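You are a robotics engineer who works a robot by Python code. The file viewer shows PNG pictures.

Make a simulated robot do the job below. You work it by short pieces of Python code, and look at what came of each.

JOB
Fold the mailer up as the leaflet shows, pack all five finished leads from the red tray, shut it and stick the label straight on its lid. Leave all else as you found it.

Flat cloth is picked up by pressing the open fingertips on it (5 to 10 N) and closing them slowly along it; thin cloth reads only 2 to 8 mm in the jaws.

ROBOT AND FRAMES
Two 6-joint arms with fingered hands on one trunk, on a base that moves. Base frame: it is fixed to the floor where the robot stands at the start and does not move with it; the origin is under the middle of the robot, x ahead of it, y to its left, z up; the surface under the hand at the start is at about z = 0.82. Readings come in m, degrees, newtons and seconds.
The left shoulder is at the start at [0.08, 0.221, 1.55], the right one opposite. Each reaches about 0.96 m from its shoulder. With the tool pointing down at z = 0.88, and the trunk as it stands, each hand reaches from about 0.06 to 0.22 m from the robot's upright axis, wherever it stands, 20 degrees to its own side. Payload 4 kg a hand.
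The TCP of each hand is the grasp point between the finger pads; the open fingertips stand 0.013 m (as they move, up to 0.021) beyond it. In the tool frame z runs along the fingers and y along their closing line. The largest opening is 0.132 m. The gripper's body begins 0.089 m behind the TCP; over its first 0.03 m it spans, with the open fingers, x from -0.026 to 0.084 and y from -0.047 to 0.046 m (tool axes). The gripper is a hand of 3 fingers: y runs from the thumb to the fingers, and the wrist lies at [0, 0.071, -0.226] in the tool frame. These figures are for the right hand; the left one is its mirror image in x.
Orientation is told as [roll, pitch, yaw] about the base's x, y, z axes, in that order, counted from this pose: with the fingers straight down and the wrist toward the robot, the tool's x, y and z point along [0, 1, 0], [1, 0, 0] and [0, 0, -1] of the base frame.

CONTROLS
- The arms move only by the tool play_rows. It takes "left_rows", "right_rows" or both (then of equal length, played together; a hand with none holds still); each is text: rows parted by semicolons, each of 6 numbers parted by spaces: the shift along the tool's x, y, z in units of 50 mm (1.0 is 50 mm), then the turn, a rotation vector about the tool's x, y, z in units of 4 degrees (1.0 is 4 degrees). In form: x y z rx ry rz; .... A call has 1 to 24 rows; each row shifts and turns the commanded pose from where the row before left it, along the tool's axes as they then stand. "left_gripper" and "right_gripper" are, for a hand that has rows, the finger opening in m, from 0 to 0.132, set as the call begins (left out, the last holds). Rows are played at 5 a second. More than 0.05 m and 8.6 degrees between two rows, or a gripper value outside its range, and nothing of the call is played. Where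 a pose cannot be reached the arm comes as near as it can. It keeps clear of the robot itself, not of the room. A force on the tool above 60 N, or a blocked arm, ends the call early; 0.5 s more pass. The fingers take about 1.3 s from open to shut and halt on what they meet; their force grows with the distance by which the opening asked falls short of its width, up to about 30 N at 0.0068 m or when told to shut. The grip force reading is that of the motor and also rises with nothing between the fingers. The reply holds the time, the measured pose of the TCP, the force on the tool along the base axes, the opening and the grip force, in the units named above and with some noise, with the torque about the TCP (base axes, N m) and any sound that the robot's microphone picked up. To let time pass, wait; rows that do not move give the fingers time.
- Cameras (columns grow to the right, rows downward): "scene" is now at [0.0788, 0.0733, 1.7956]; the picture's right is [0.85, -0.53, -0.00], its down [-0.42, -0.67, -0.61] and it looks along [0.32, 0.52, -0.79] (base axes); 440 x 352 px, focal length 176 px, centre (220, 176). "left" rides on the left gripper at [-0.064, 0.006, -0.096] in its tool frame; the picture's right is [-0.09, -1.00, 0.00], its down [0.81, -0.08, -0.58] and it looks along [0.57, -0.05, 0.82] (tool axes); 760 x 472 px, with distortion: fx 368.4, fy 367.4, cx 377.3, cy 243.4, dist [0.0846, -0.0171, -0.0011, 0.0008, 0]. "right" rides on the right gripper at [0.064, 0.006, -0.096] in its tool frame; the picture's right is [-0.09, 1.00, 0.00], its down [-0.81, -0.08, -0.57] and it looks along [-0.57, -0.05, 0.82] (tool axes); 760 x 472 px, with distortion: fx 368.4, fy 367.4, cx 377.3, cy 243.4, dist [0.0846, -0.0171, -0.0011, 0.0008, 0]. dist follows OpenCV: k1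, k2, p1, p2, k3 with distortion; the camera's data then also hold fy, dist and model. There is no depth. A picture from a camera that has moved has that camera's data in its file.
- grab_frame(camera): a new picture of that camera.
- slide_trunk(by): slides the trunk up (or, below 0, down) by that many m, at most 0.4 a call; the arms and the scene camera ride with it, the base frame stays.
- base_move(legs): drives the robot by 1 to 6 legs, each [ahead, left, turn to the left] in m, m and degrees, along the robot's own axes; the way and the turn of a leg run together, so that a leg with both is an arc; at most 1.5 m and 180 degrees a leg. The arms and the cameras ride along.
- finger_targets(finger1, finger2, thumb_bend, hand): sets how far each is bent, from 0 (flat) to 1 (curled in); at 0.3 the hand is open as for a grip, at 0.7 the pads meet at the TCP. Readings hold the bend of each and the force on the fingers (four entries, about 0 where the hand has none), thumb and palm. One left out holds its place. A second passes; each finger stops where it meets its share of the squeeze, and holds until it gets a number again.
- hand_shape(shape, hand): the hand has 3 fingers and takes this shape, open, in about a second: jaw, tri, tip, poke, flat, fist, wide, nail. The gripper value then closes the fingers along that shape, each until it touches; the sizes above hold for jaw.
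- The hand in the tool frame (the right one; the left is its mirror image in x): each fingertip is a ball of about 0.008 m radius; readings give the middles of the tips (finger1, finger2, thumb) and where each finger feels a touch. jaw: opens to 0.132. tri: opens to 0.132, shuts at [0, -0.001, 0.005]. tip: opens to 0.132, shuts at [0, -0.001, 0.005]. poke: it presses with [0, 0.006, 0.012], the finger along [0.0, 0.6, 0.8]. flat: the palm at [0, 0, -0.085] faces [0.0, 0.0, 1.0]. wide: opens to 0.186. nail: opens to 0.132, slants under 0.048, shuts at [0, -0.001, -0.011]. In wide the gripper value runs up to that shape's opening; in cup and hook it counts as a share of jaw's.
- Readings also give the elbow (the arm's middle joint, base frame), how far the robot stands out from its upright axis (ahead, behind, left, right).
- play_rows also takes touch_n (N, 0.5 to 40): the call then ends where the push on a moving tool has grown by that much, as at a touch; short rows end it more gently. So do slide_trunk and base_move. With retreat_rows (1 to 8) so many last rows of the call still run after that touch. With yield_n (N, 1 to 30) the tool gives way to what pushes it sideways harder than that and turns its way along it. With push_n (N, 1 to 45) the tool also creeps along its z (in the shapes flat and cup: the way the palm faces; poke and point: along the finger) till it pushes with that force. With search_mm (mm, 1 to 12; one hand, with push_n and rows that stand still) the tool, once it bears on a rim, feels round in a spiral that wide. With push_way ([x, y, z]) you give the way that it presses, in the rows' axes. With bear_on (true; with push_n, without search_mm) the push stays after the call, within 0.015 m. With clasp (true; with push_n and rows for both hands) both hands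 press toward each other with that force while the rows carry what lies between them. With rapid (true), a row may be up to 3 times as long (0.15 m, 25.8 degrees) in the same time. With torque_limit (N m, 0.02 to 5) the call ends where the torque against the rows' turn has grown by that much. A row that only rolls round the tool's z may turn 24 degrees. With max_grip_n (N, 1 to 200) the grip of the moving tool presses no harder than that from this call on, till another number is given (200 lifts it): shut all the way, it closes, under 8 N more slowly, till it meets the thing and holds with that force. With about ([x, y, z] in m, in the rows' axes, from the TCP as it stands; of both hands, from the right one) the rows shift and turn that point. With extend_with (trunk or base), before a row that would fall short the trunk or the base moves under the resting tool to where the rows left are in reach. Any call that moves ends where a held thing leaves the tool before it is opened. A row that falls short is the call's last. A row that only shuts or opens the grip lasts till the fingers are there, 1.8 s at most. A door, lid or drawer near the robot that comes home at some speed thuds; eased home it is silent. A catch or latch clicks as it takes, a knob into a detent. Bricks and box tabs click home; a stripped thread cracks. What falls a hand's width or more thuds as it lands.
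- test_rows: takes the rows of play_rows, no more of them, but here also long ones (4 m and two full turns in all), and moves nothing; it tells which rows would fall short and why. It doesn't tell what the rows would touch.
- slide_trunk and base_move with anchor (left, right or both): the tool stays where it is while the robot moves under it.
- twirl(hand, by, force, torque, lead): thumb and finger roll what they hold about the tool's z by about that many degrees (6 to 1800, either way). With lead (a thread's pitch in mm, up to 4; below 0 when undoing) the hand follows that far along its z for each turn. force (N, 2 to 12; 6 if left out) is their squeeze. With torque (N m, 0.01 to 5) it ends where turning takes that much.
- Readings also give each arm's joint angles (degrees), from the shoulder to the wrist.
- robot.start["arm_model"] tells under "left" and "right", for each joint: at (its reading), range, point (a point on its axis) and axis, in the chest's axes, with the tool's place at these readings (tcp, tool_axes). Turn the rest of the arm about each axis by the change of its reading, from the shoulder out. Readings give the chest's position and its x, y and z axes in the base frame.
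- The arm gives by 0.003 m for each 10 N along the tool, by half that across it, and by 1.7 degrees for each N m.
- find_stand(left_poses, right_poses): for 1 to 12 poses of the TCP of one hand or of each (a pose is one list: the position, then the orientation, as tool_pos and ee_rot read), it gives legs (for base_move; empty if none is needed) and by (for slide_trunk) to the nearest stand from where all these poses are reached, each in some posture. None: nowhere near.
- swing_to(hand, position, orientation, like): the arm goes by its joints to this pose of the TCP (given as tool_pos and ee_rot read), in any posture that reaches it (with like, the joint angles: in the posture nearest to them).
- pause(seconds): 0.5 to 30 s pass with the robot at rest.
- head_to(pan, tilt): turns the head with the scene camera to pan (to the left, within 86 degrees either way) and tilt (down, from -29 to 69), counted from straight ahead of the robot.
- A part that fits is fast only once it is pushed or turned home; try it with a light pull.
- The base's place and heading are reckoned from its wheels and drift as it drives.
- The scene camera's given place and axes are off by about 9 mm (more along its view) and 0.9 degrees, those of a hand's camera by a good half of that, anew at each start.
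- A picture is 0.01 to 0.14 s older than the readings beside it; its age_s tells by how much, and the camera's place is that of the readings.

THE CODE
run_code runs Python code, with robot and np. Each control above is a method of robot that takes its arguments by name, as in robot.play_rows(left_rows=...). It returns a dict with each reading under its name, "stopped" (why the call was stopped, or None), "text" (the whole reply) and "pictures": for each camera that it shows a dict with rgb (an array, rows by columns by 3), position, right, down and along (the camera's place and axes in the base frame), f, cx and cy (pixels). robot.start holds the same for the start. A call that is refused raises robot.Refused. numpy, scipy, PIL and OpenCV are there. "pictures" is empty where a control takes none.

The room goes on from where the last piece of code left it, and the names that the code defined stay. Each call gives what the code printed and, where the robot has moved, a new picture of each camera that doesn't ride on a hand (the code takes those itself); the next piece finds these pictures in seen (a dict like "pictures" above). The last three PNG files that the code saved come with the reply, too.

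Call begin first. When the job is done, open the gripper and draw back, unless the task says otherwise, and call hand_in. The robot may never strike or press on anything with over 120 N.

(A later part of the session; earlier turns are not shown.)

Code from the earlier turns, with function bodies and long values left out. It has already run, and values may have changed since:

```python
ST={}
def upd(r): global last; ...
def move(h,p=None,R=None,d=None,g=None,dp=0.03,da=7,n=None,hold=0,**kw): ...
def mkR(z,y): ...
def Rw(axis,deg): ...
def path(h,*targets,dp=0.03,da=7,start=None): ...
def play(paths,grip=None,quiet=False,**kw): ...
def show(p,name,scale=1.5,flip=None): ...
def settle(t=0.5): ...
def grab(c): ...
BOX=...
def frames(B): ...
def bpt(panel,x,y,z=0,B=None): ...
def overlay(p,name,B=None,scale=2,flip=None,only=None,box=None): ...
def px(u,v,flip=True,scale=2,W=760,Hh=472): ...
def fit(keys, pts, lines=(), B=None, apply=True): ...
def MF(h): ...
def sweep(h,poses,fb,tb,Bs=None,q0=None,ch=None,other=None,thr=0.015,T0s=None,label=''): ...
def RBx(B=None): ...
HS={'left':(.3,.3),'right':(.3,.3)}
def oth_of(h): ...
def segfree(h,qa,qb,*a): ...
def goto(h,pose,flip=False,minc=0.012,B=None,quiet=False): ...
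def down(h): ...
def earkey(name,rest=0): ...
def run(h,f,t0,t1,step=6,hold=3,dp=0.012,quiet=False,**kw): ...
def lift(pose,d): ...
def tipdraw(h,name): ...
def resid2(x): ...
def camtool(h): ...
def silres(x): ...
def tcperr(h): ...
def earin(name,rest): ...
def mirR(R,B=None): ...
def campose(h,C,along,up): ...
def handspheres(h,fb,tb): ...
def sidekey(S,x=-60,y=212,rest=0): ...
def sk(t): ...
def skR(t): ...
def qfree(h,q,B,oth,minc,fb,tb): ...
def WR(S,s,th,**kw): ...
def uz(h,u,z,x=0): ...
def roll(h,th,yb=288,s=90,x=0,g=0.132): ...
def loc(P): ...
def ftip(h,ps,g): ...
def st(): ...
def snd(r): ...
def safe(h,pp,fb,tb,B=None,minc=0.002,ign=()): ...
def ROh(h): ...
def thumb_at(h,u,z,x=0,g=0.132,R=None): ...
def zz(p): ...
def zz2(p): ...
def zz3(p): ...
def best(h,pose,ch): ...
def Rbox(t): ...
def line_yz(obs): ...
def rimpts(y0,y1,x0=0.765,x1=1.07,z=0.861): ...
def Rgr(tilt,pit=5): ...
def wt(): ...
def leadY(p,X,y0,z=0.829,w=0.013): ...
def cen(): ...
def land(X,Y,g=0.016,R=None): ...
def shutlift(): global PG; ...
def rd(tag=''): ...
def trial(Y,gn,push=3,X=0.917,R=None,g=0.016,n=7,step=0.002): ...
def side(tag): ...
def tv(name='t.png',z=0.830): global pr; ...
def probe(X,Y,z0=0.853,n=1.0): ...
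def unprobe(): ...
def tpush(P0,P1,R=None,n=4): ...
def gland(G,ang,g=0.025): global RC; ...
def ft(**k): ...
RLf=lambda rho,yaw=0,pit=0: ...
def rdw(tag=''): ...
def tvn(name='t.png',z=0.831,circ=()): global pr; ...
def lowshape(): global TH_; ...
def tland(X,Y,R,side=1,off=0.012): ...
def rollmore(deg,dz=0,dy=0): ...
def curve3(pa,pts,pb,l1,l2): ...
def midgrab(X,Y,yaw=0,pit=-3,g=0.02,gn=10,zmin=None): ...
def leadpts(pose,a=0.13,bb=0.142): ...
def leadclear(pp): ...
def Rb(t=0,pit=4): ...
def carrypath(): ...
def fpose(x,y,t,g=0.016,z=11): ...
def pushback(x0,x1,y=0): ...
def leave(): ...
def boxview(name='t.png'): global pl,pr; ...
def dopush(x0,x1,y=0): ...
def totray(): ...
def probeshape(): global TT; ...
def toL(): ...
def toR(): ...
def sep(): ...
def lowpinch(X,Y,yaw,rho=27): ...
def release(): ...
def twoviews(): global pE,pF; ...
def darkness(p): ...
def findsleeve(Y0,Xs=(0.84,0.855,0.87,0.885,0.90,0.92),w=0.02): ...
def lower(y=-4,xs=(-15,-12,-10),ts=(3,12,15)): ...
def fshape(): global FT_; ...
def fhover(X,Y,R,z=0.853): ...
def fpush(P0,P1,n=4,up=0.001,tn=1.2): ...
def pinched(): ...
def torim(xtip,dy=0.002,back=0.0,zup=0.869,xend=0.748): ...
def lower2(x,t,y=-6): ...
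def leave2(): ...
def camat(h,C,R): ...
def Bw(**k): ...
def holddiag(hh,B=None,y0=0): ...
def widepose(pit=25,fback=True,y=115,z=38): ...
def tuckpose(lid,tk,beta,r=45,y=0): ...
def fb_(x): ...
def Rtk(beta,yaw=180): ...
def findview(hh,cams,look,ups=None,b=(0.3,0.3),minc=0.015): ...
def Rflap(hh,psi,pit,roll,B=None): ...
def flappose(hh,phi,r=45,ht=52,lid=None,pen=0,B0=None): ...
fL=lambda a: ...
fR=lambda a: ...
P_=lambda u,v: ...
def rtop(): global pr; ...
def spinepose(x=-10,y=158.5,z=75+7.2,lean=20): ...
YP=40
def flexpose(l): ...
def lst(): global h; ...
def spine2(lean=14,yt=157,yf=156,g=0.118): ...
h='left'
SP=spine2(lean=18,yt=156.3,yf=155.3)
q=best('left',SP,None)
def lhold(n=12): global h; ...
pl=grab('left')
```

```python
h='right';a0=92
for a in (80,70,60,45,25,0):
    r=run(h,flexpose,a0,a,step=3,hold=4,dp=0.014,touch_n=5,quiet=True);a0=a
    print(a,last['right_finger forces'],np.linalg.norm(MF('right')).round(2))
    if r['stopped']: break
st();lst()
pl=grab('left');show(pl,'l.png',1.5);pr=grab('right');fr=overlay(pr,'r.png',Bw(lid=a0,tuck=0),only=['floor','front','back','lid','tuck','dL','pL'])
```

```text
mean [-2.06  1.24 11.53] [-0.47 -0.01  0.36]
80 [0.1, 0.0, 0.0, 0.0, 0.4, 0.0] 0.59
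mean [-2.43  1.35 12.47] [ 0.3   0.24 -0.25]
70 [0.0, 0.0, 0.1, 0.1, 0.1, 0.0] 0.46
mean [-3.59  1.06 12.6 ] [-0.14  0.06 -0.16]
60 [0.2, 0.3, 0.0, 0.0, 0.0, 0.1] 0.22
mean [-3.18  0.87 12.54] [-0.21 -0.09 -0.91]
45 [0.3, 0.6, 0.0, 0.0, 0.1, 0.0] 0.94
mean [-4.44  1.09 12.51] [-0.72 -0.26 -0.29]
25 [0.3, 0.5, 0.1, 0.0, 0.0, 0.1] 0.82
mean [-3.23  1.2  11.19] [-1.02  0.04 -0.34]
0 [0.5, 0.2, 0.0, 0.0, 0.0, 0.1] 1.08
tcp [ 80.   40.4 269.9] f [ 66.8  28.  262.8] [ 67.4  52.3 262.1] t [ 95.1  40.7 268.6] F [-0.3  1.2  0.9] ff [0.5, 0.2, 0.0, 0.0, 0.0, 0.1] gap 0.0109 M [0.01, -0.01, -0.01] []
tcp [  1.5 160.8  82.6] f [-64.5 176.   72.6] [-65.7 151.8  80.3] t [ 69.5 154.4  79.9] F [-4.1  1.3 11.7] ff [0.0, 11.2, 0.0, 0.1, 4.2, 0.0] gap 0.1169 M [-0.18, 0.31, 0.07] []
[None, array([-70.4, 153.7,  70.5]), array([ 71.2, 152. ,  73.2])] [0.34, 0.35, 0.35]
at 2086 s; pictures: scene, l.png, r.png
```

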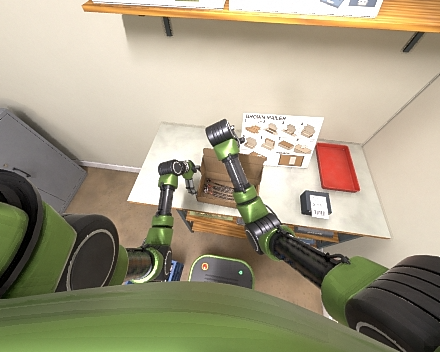

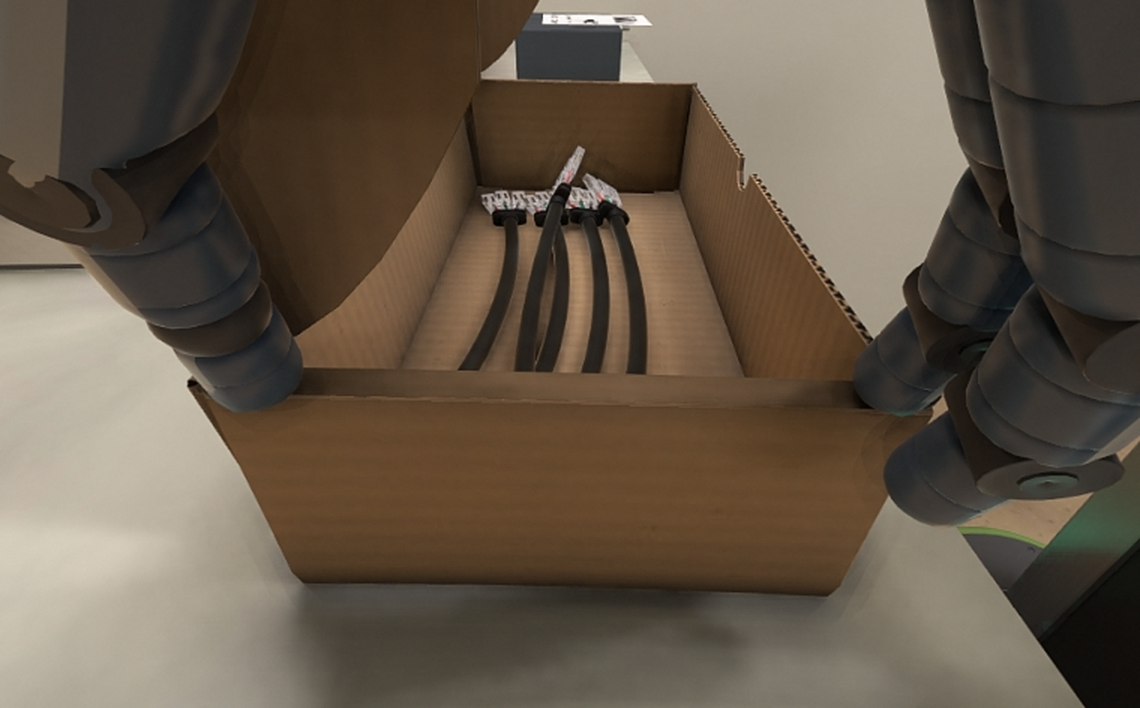

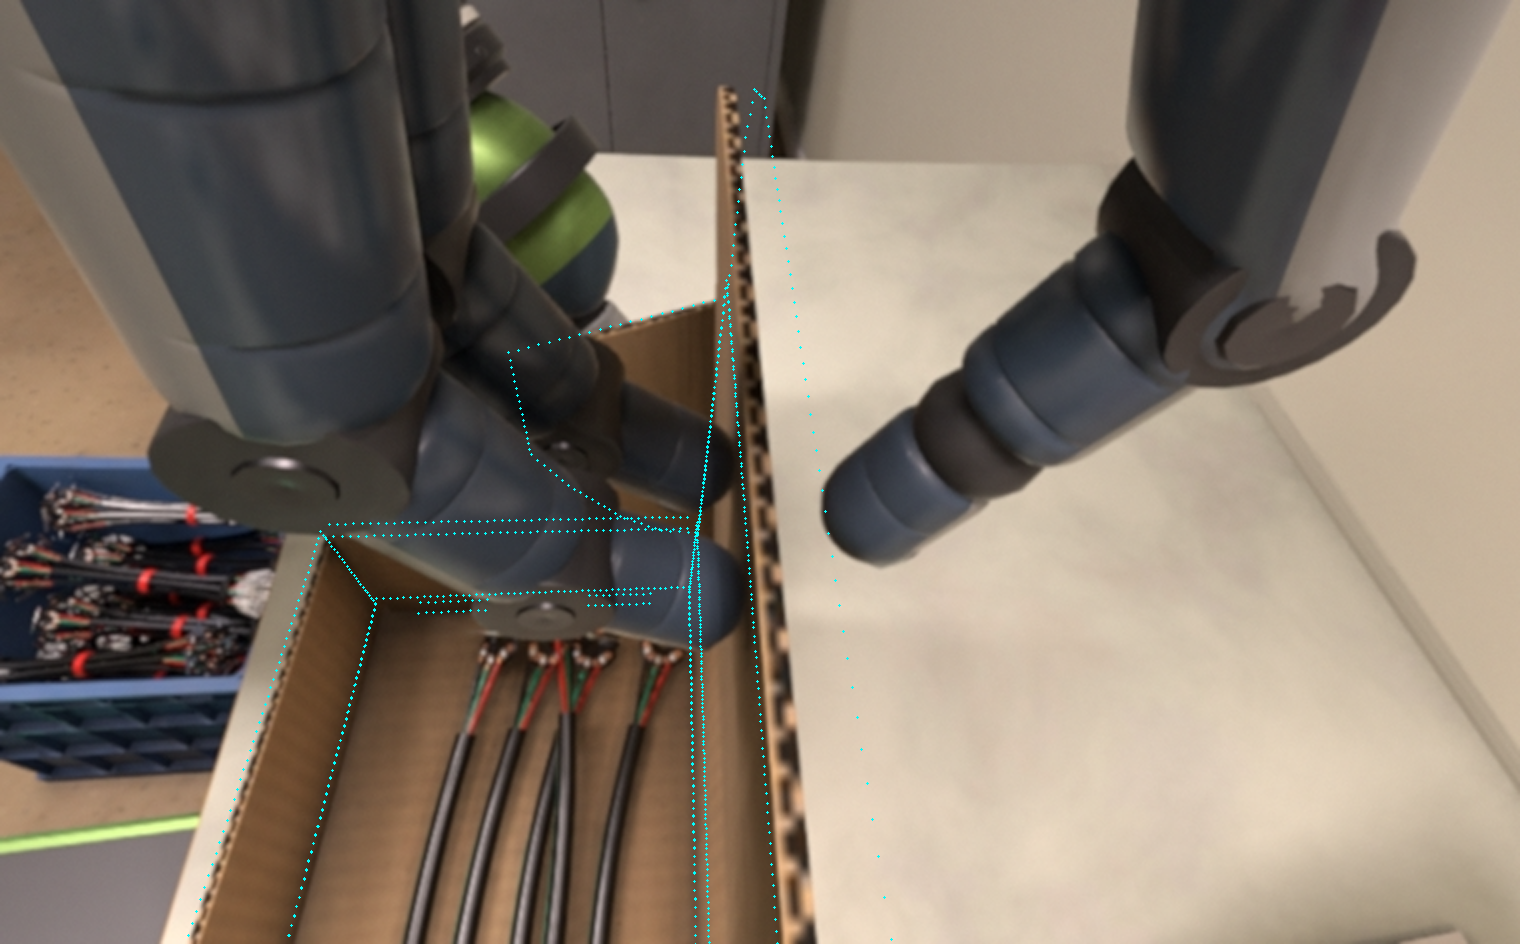

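```python
BOX.update(lid=0,tuck=0)
r=move(h,g=0.0,hold=7,max_grip_n=20,quiet=True);HS['right']=(0.69,0.69);st();print(last['right_gripper_force'])
KT=np.array([[0,0,0,6.5],[1,0,8,30],[2,-4,30,48],[3,-9,60,66],[4,-12,96,84]],float)
def tfold(s):
    l,t,b=[np.interp(s,KT[:,0],KT[:,i]) for i in (1,2,3)];return tuckpose(l,t,b,r=45,y=YP)
def Bt(s): return Bw(lid=np.interp(s,KT[:,0],KT[:,1]),tuck=np.interp(s,KT[:,0],KT[:,2]))
ss=list(np.arange(0,4.01,0.25));sweep(h,[tfold(s) for s in ss],0.69,0.69,[Bt(s) for s in ss],other=oth_of(h),thr=0.025)
r=run(h,tfold,0,1,step=0.2,hold=3,dp=0.006,touch_n=12,quiet=True);st()
pr=grab('right');fr=overlay(pr,'r.png',Bt(1),only=['floor','front','back','lid','tuck','dL','pL'])
```

```text
tcp [ 80.2  38.9 270.6] f [ 71.3  26.6 265.5] [ 71.8  50.3 264.7] t [ 86.9  39.2 267.9] F [0.2 0.2 0.4] ff [6.3, 10.5, 0.0, 0.0, 16.0, 0.0] gap 0.0029 M [0.0, 0.06, 0.05] []
19.8
 right q [-35, 25, 95, -26, -81, -148] -> [-49, 6, 70, -136, -68, -54] margin 24 minq2 2 bad [] | t_tip/tuck -1@5, f_tip/tuck -1@4, t_mid/tuck 3@5, f_mid/tuck 20@16
mean [ 0.11  1.19 11.97] [-1.3   0.08  0.06]
tcp [ 74.3  42.2 271.4] f [ 67.9  30.9 264.1] [ 69.   53.6 262.6] t [ 81.8  43.1 270.9] F [-0.9  0.6 -0.4] ff [6.8, 12.4, 0.0, 0.1, 17.9, 0.0] gap 0.0023 M [-0.07, 0.16, 0.06] []
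at 2091 s; pictures: scene, r.png
```

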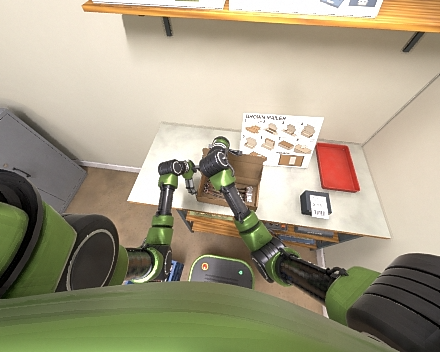

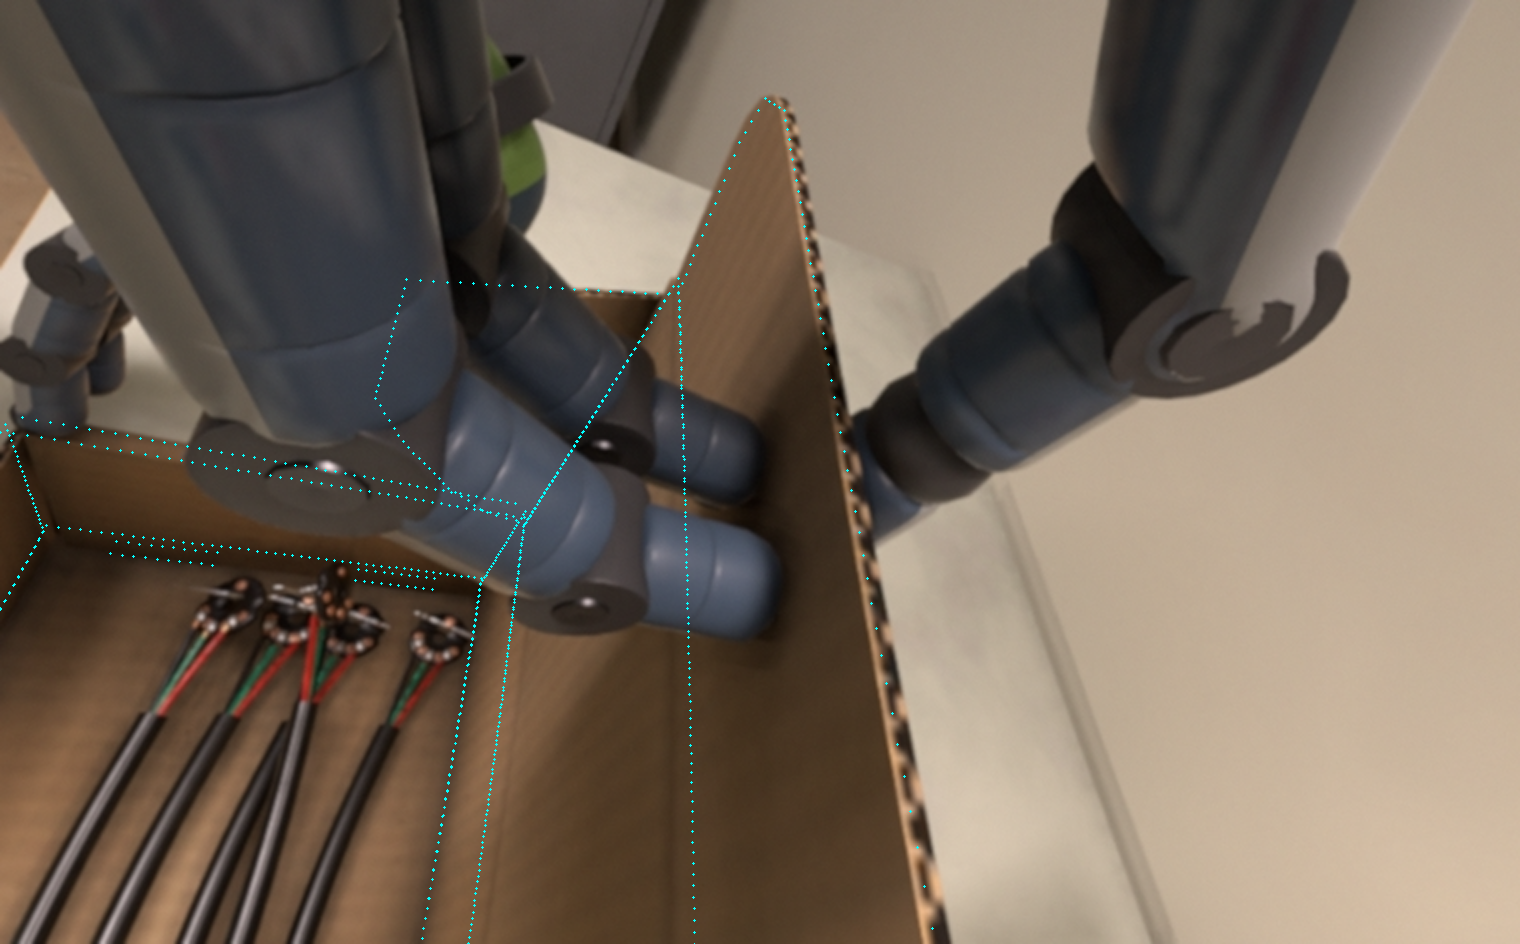

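```python
r=run(h,tfold,1,2.5,step=0.125,hold=2,dp=0.005,touch_n=22,quiet=True);st();lst()
pr=grab('right');fr=overlay(pr,'r.png',Bt(2.5),only=['floor','front','back','lid','tuck','dL','pL'])
```

```text
mean [ 1.68  1.44 10.91] [-3.34 -2.53 10.16]
tcp [ 64.   40.4 263.3] f [ 62.7  28.5 255.5] [ 63.4  52.1 255.3] t [ 72.8  40.6 270.6] F [-3.4 -2.7 10. ] ff [6.9, 13.5, 0.0, 0.0, 22.0, 0.1] gap 0.004 M [-0.11, 0.28, 0.03] []
tcp [  3.6 161.6  83. ] f [-62.5 176.6  72.9] [-64.7 152.9  80.2] t [ 71.6 155.5  80.5] F [ 1.8  0.5 13. ] ff [0.0, 10.8, 0.1, 0.0, 2.1, 0.0] gap 0.1183 M [-0.22, 0.6, 0.08] []
[None, array([-67.8, 156.2,  72.8]), array([ 71.5, 152.5,  72.9])] [0.34, 0.34, 0.35]
at 2094 s; pictures: scene, r.png
```

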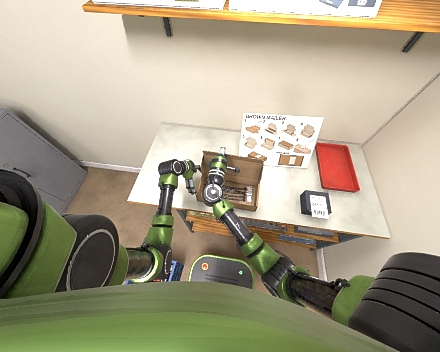

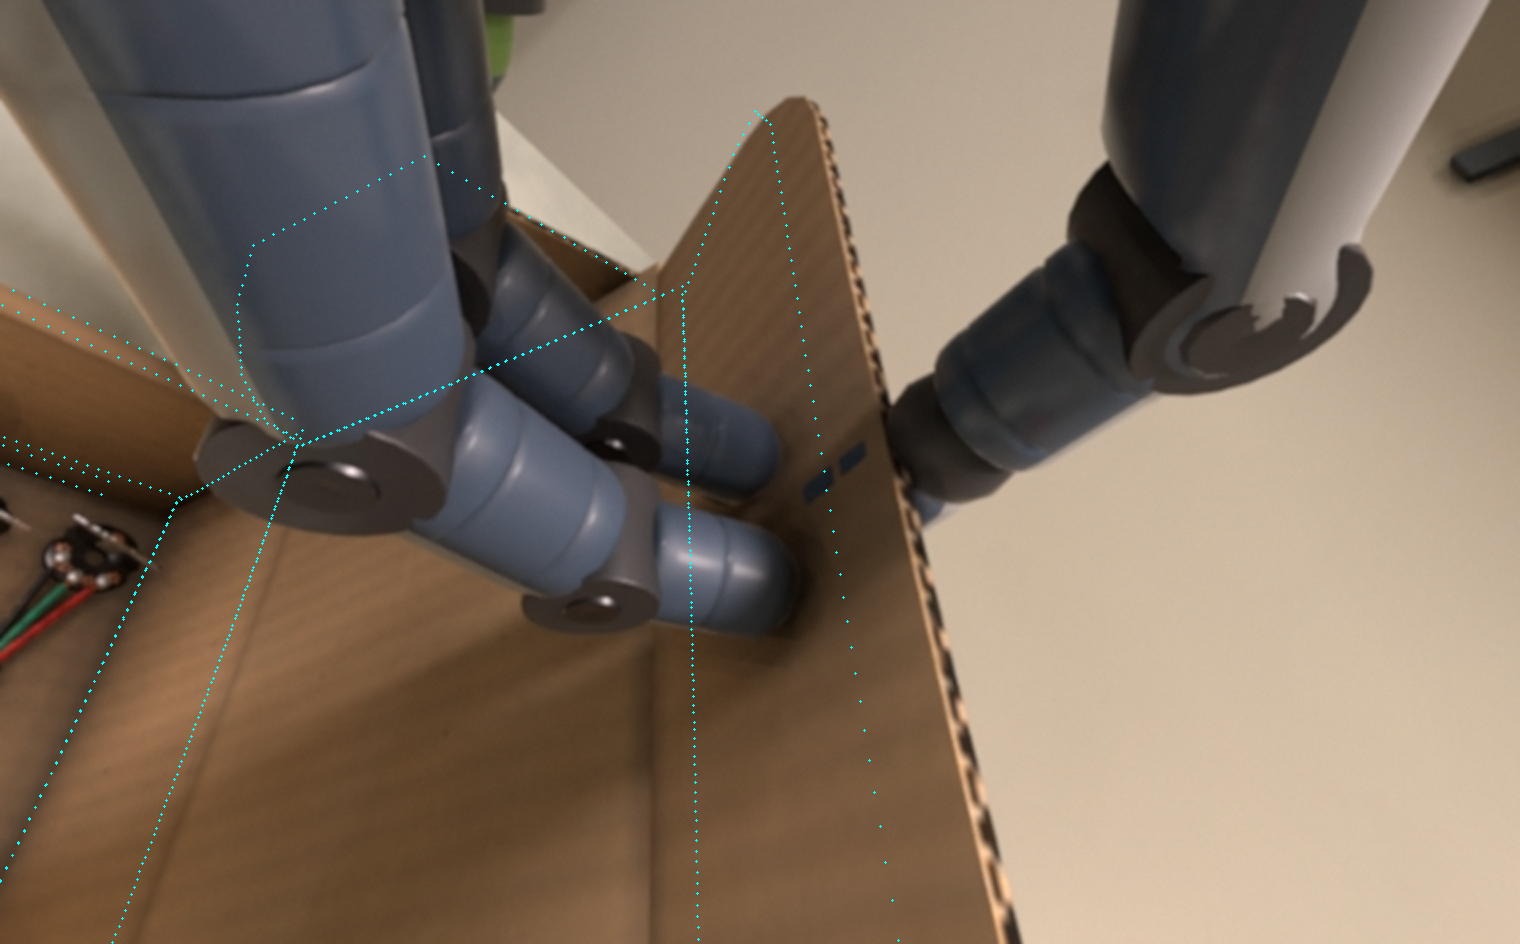

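```python
KT[3,3]=62;KT[4,3]=80
r=run(h,tfold,2.5,3.6,step=0.1,hold=1,dp=0.005,touch_n=14,max_grip_n=11,quiet=True);st();lst()
pr=grab('right');fr=overlay(pr,'r.png',Bt(3.6),only=['floor','front','back','lid','tuck','dL','pL'])
```

```text
tcp [ 62.4  39.8 236.1] f [ 63.4  28.  228.1] [ 65.2  51.8 228.2] t [ 68.7  40.2 244.5] F [-2.5 -0.1 11.5] ff [1.5, 3.5, 0.1, 0.0, 14.0, 0.0] gap 0.0044 M [-0.01, -0.03, 0.01] []
tcp [  3.5 161.9  82.6] f [-62.5 176.7  72.2] [-64.2 153.1  80.3] t [ 71.6 156.   80.4] F [ 2.1 -0.1 10.8] ff [0.1, 8.3, 0.0, 0.0, 3.1, 0.0] gap 0.1186 M [-0.17, 0.37, 0.15] []
[None, array([-68.4, 157.2,  71.9]), array([ 70.9, 153.2,  73.2])] [0.34, 0.34, 0.34]
at 2097 s; pictures: scene, r.png
```

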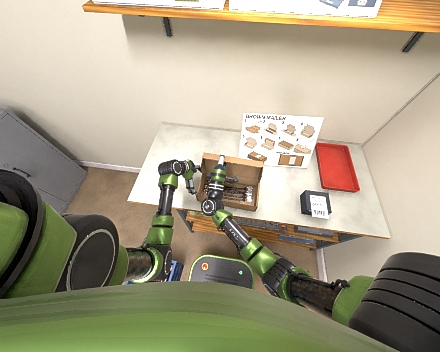

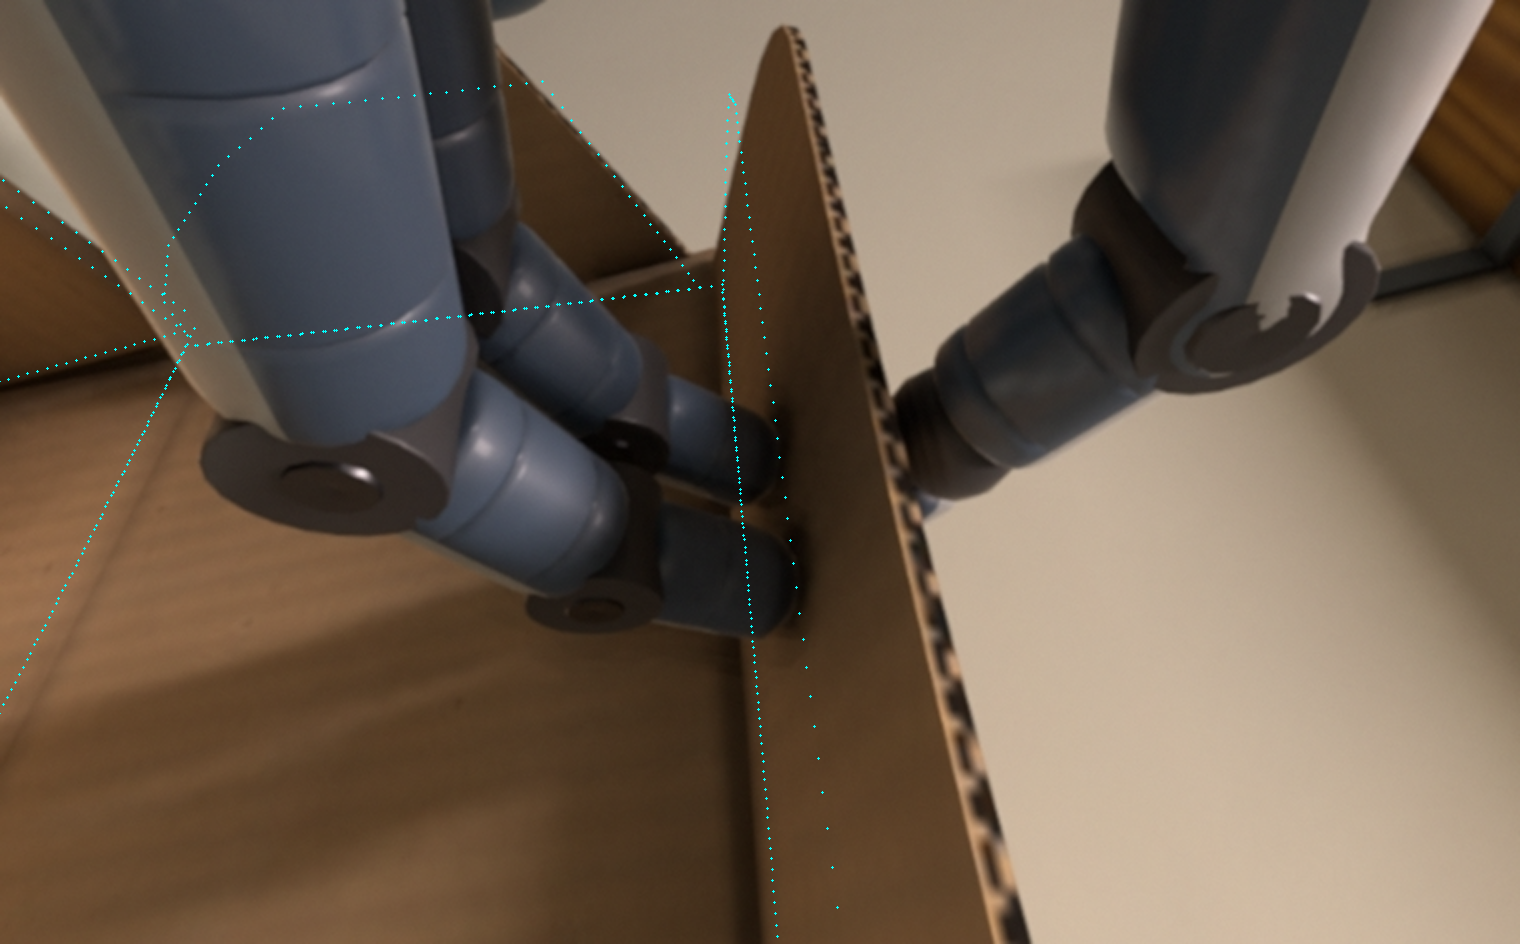

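```python
P_=lambda u,v: px(u,v,flip=fr)
o1=fit(['lid','tuck','y'],[(pr,'tuck',362,130,P_(795,28)),(pr,'lid',298.5,141.5,P_(716,252))],[(pr,'tuck',(365,-100),(365,100),P_(1015,940)),(pr,'tuck',(365,-100),(365,100),P_(860,300)),(pr,'lid',(298.5,-100),(298.5,100),P_(756,940))],B=Bt(3.6),apply=False)
overlay(pr,'r.png',Bw(**o1),only=['back','lid','tuck','dL'])
T=frames(Bw(**o1))['tuck'];print(((ST[h][0]+ST[h][1]@[0,0,0.004]-T[:3,3])@T[:3,:3]*1000).round(1))
```

```text
{'lid': -6.2451, 'tuck': 64.9388, 'y': 0.3843} res [ 3.3 -0.1  1.  -0.2 -0.8  0.2 -5.1]
[332.   35.    4.5]
at 2097 s; pictures: r.png
```

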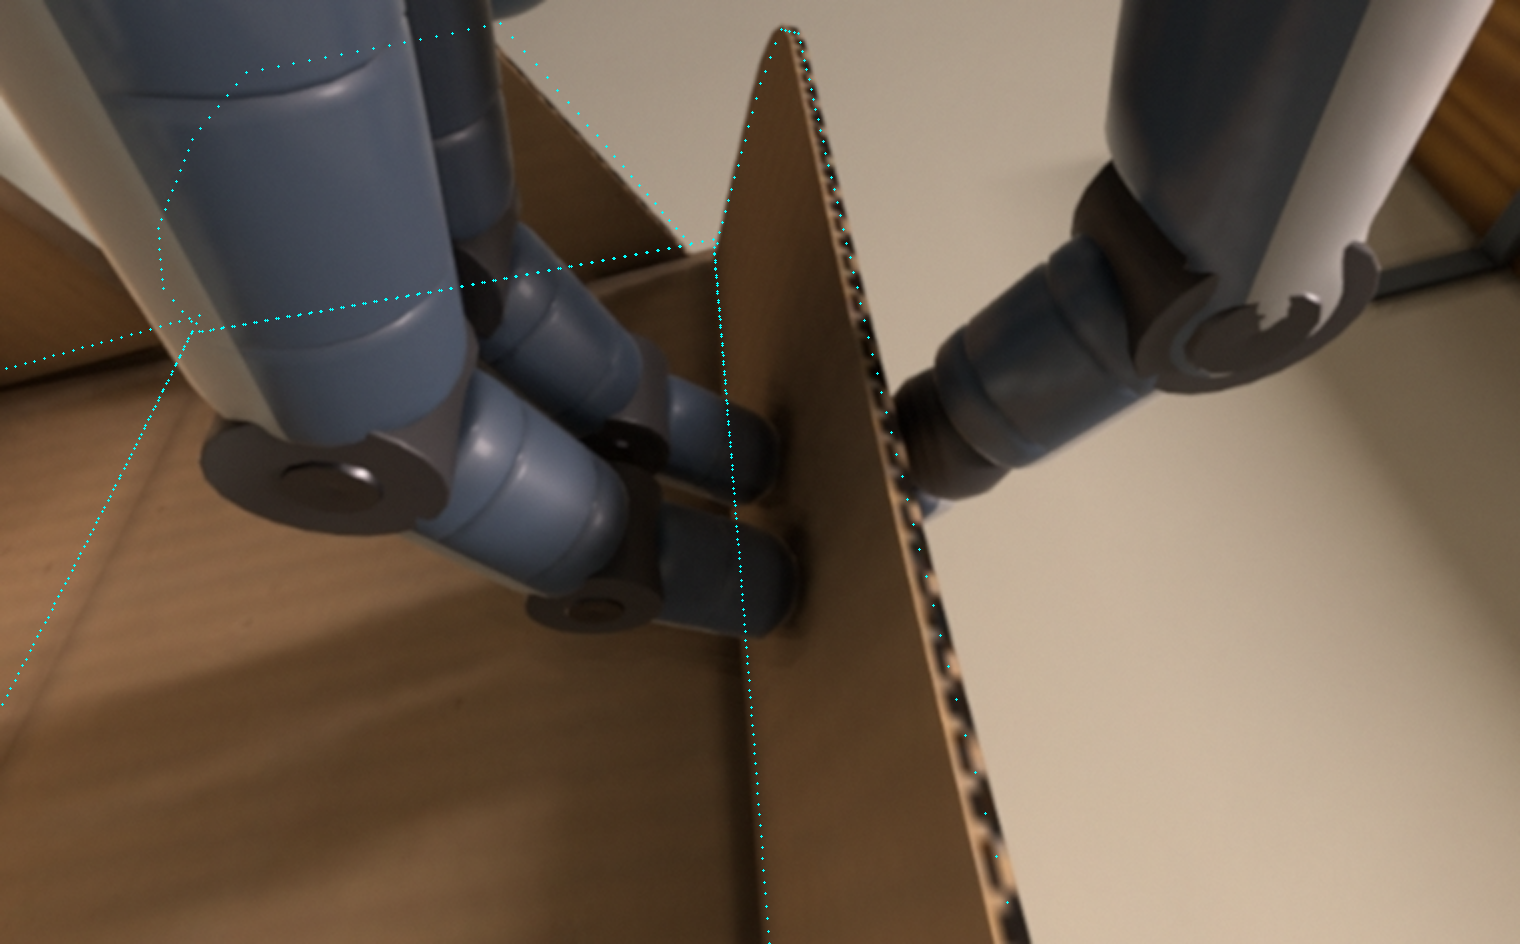

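```python
def tf2(t,l=None):
    R=Rtk(np.interp(t,[65,100],[73,88]));B=Bw(lid=np.interp(t,[65,100],[-6.2,-4]) if l is None else l,tuck=t)
    return bpt('tuck',332,39,4.5,B)-R@np.array([0,0,0.004]),R
print(loc(tf2(65)[0]),loc(ST[h][0]))
sweep(h,[tf2(t) for t in (65,80,97)],0.69,0.69,[Bw(lid=-5,tuck=t) for t in (65,80,97)],other=oth_of(h),thr=0.02)
r=run(h,tf2,65,96,step=4,hold=2,dp=0.005,touch_n=10,max_grip_n=8,quiet=True);st()
pr=grab('right');fr=overlay(pr,'r.png',Bw(lid=-4,tuck=96,y=0.3843),only=['back','lid','tuck','dL'])
```

```text
[ 62.5  39.  236.1] [ 62.4  39.8 236.1]
 right q [-49, 3, 83, -121, -56, -68] -> [-49, 7, 65, -139, -73, -51] margin 25 minq2 3 bad [] | t_tip/tuck -5@2, f_tip/tuck 2@0, t_mid/tuck 4@0, t_prox/tuck 20@0
mean [ 1.55  0.4  11.25] [-1.48  1.13  8.17]
tcp [ 56.3  38.8 215.3] f [ 58.6  27.  206.5] [ 60.9  50.6 208.1] t [ 59.9  38.9 224.6] F [-2.9  1.5  8.9] ff [1.2, 1.3, 0.0, 0.0, 10.8, 0.1] gap 0.004 M [0.0, -0.03, 0.04] []
at 2100 s; pictures: scene, r.png
```

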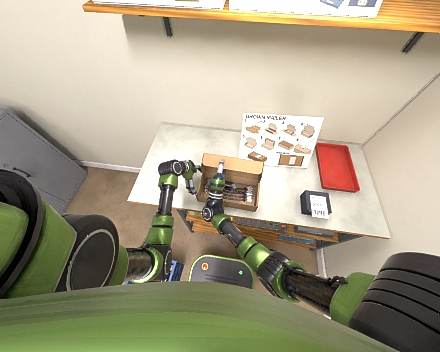

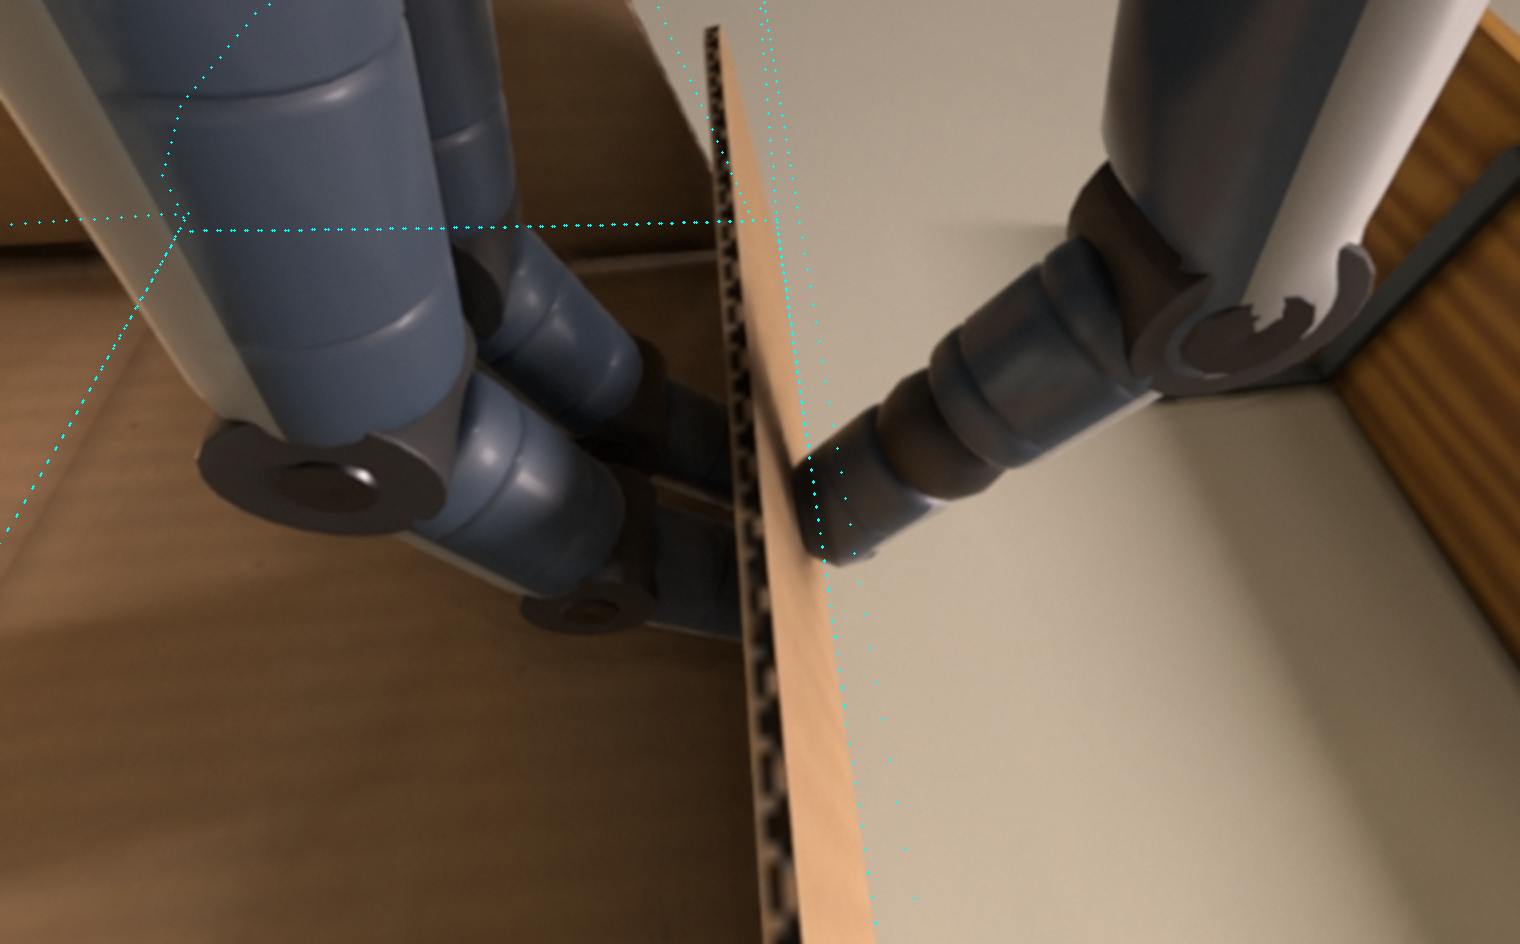

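```python
g_=lambda t: tf2(t,np.interp(t,[66,96],[12,-4]))
r=run(h,g_,96,68,step=5,hold=1,dp=0.01,quiet=True);st()
r=move(h,g=0.04,hold=4,quiet=True,max_grip_n=200);HS['right']=(0.58,0.58)
P,R=ST[h]
r=move(h,P-0.085*R[:,2]+[0,0,-0.01],R,dp=0.012,hold=2,quiet=True);st()
r=move(h,g=0.1,hold=3,quiet=True);HS['right']=(0.4,0.4)
pr=grab('right');fr=overlay(pr,'r.png',Bw(lid=15,tuck=72),only=['back','lid','tuck','dL','front']);pl=grab('left');show(pl,'l.png',1.5)
```

```text
tcp [ 16.3  40.4 222.6] f [ 17.3  28.5 212.8] [ 18.9  52.  212.8] t [ 21.6  40.5 228.4] F [0.1 2.3 1.7] ff [3.3, 2.9, 0.0, 0.0, 7.2, 0.0] gap 0.003 M [0.04, 0.0, -0.04] []
tcp [-65.2  38.5 233.5] f [-68.1  26.8 204.7] [-67.7  50.3 205.2] t [-53.5  38.4 260.8] F [-0.1  0.7  0.4] ff [0.0, 0.0, 0.0, 0.1, 0.0, 0.0] gap 0.0394 M [0.02, -0.01, 0.02] []
at 2109 s; pictures: scene, r.png, l.png
```

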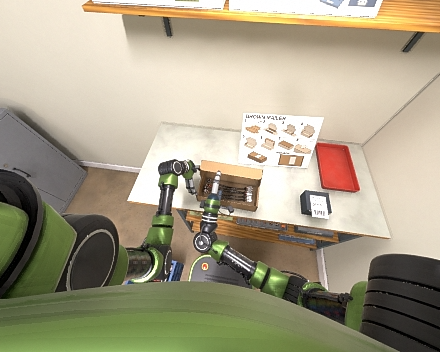

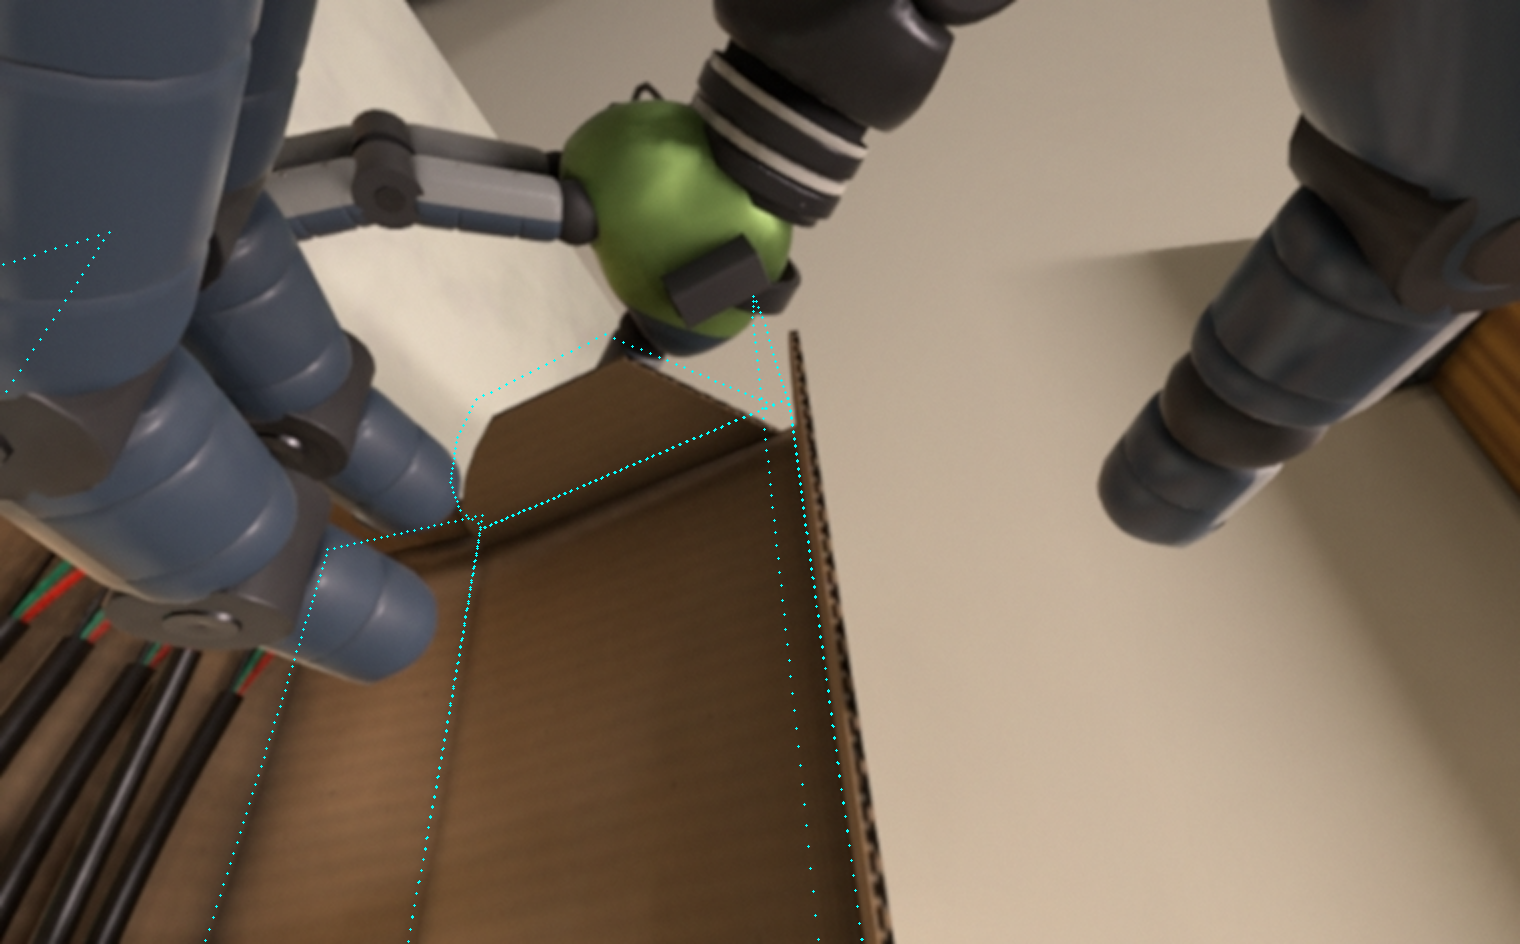

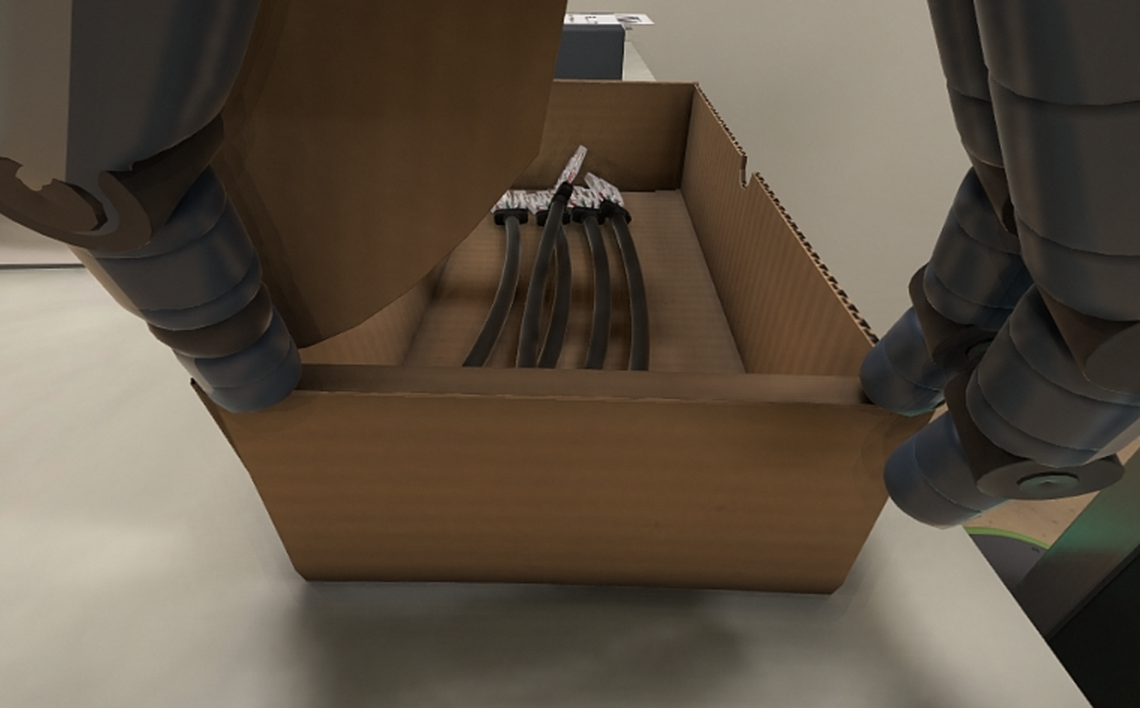

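```python
P_=lambda u,v: px(u,v,flip=fr)
o1=fit(['lid','tuck','y'],[(pr,'tuck',362,130,P_(795,333)),(pr,'lid',298.5,147,P_(792,430)),(pr,'dL',269,210,P_(625,357)),(pr,'dL',216,210,P_(494,415))],[(pr,'tuck',(365,-100),(365,100),P_(882,940))],B=Bw(lid=12,tuck=72),apply=False)
BOX.update(lid=o1['lid'],tuck=o1['tuck'])
h='left';r=move(h,d=[0,0,0.02],dp=0.007,hold=2,quiet=True);lst();h='right'
pl=grab('left');fl=overlay(pl,'l.png',only=['floor','front','back','pL','sL','dL','pR'])
r=move(h,g=0.08,hold=2,quiet=True);HS['right']=(0.46,0.46)
pp=path(h,(bpt('floor',-100,40,250),Rtk(50)),(bpt('floor',-110,-40,240),Rtk(15)),dp=0.02)
r=play({h:safe(h,pp,0.46,0.46,minc=0.01)+[pp[-1]]*2},quiet=True)
pr=grab('right');fr=overlay(pr,'r.png',only=['floor','front','back','lid','tuck','dL','pL'])
```

```text
{'lid': 11.967, 'tuck': 69.0185, 'y': 0.3735} res [ 1.2 -0.1 -4.2  3.5 -0.9 -0.1  2.  -0.6 -0.6]
tcp [  0.6 162.   95.6] f [-65.3 177.4  85.2] [-65.6 154.   93.1] t [ 68.7 155.9  93.3] F [ 0.1  1.1 -0.7] ff [0.0, 0.0, 0.0, 0.0, 0.1, 0.2] gap 0.1174 M [0.0, 0.03, -0.02] []
[] [0.34, 0.35, 0.34]
at 2114 s; pictures: scene, l.png, r.png
```

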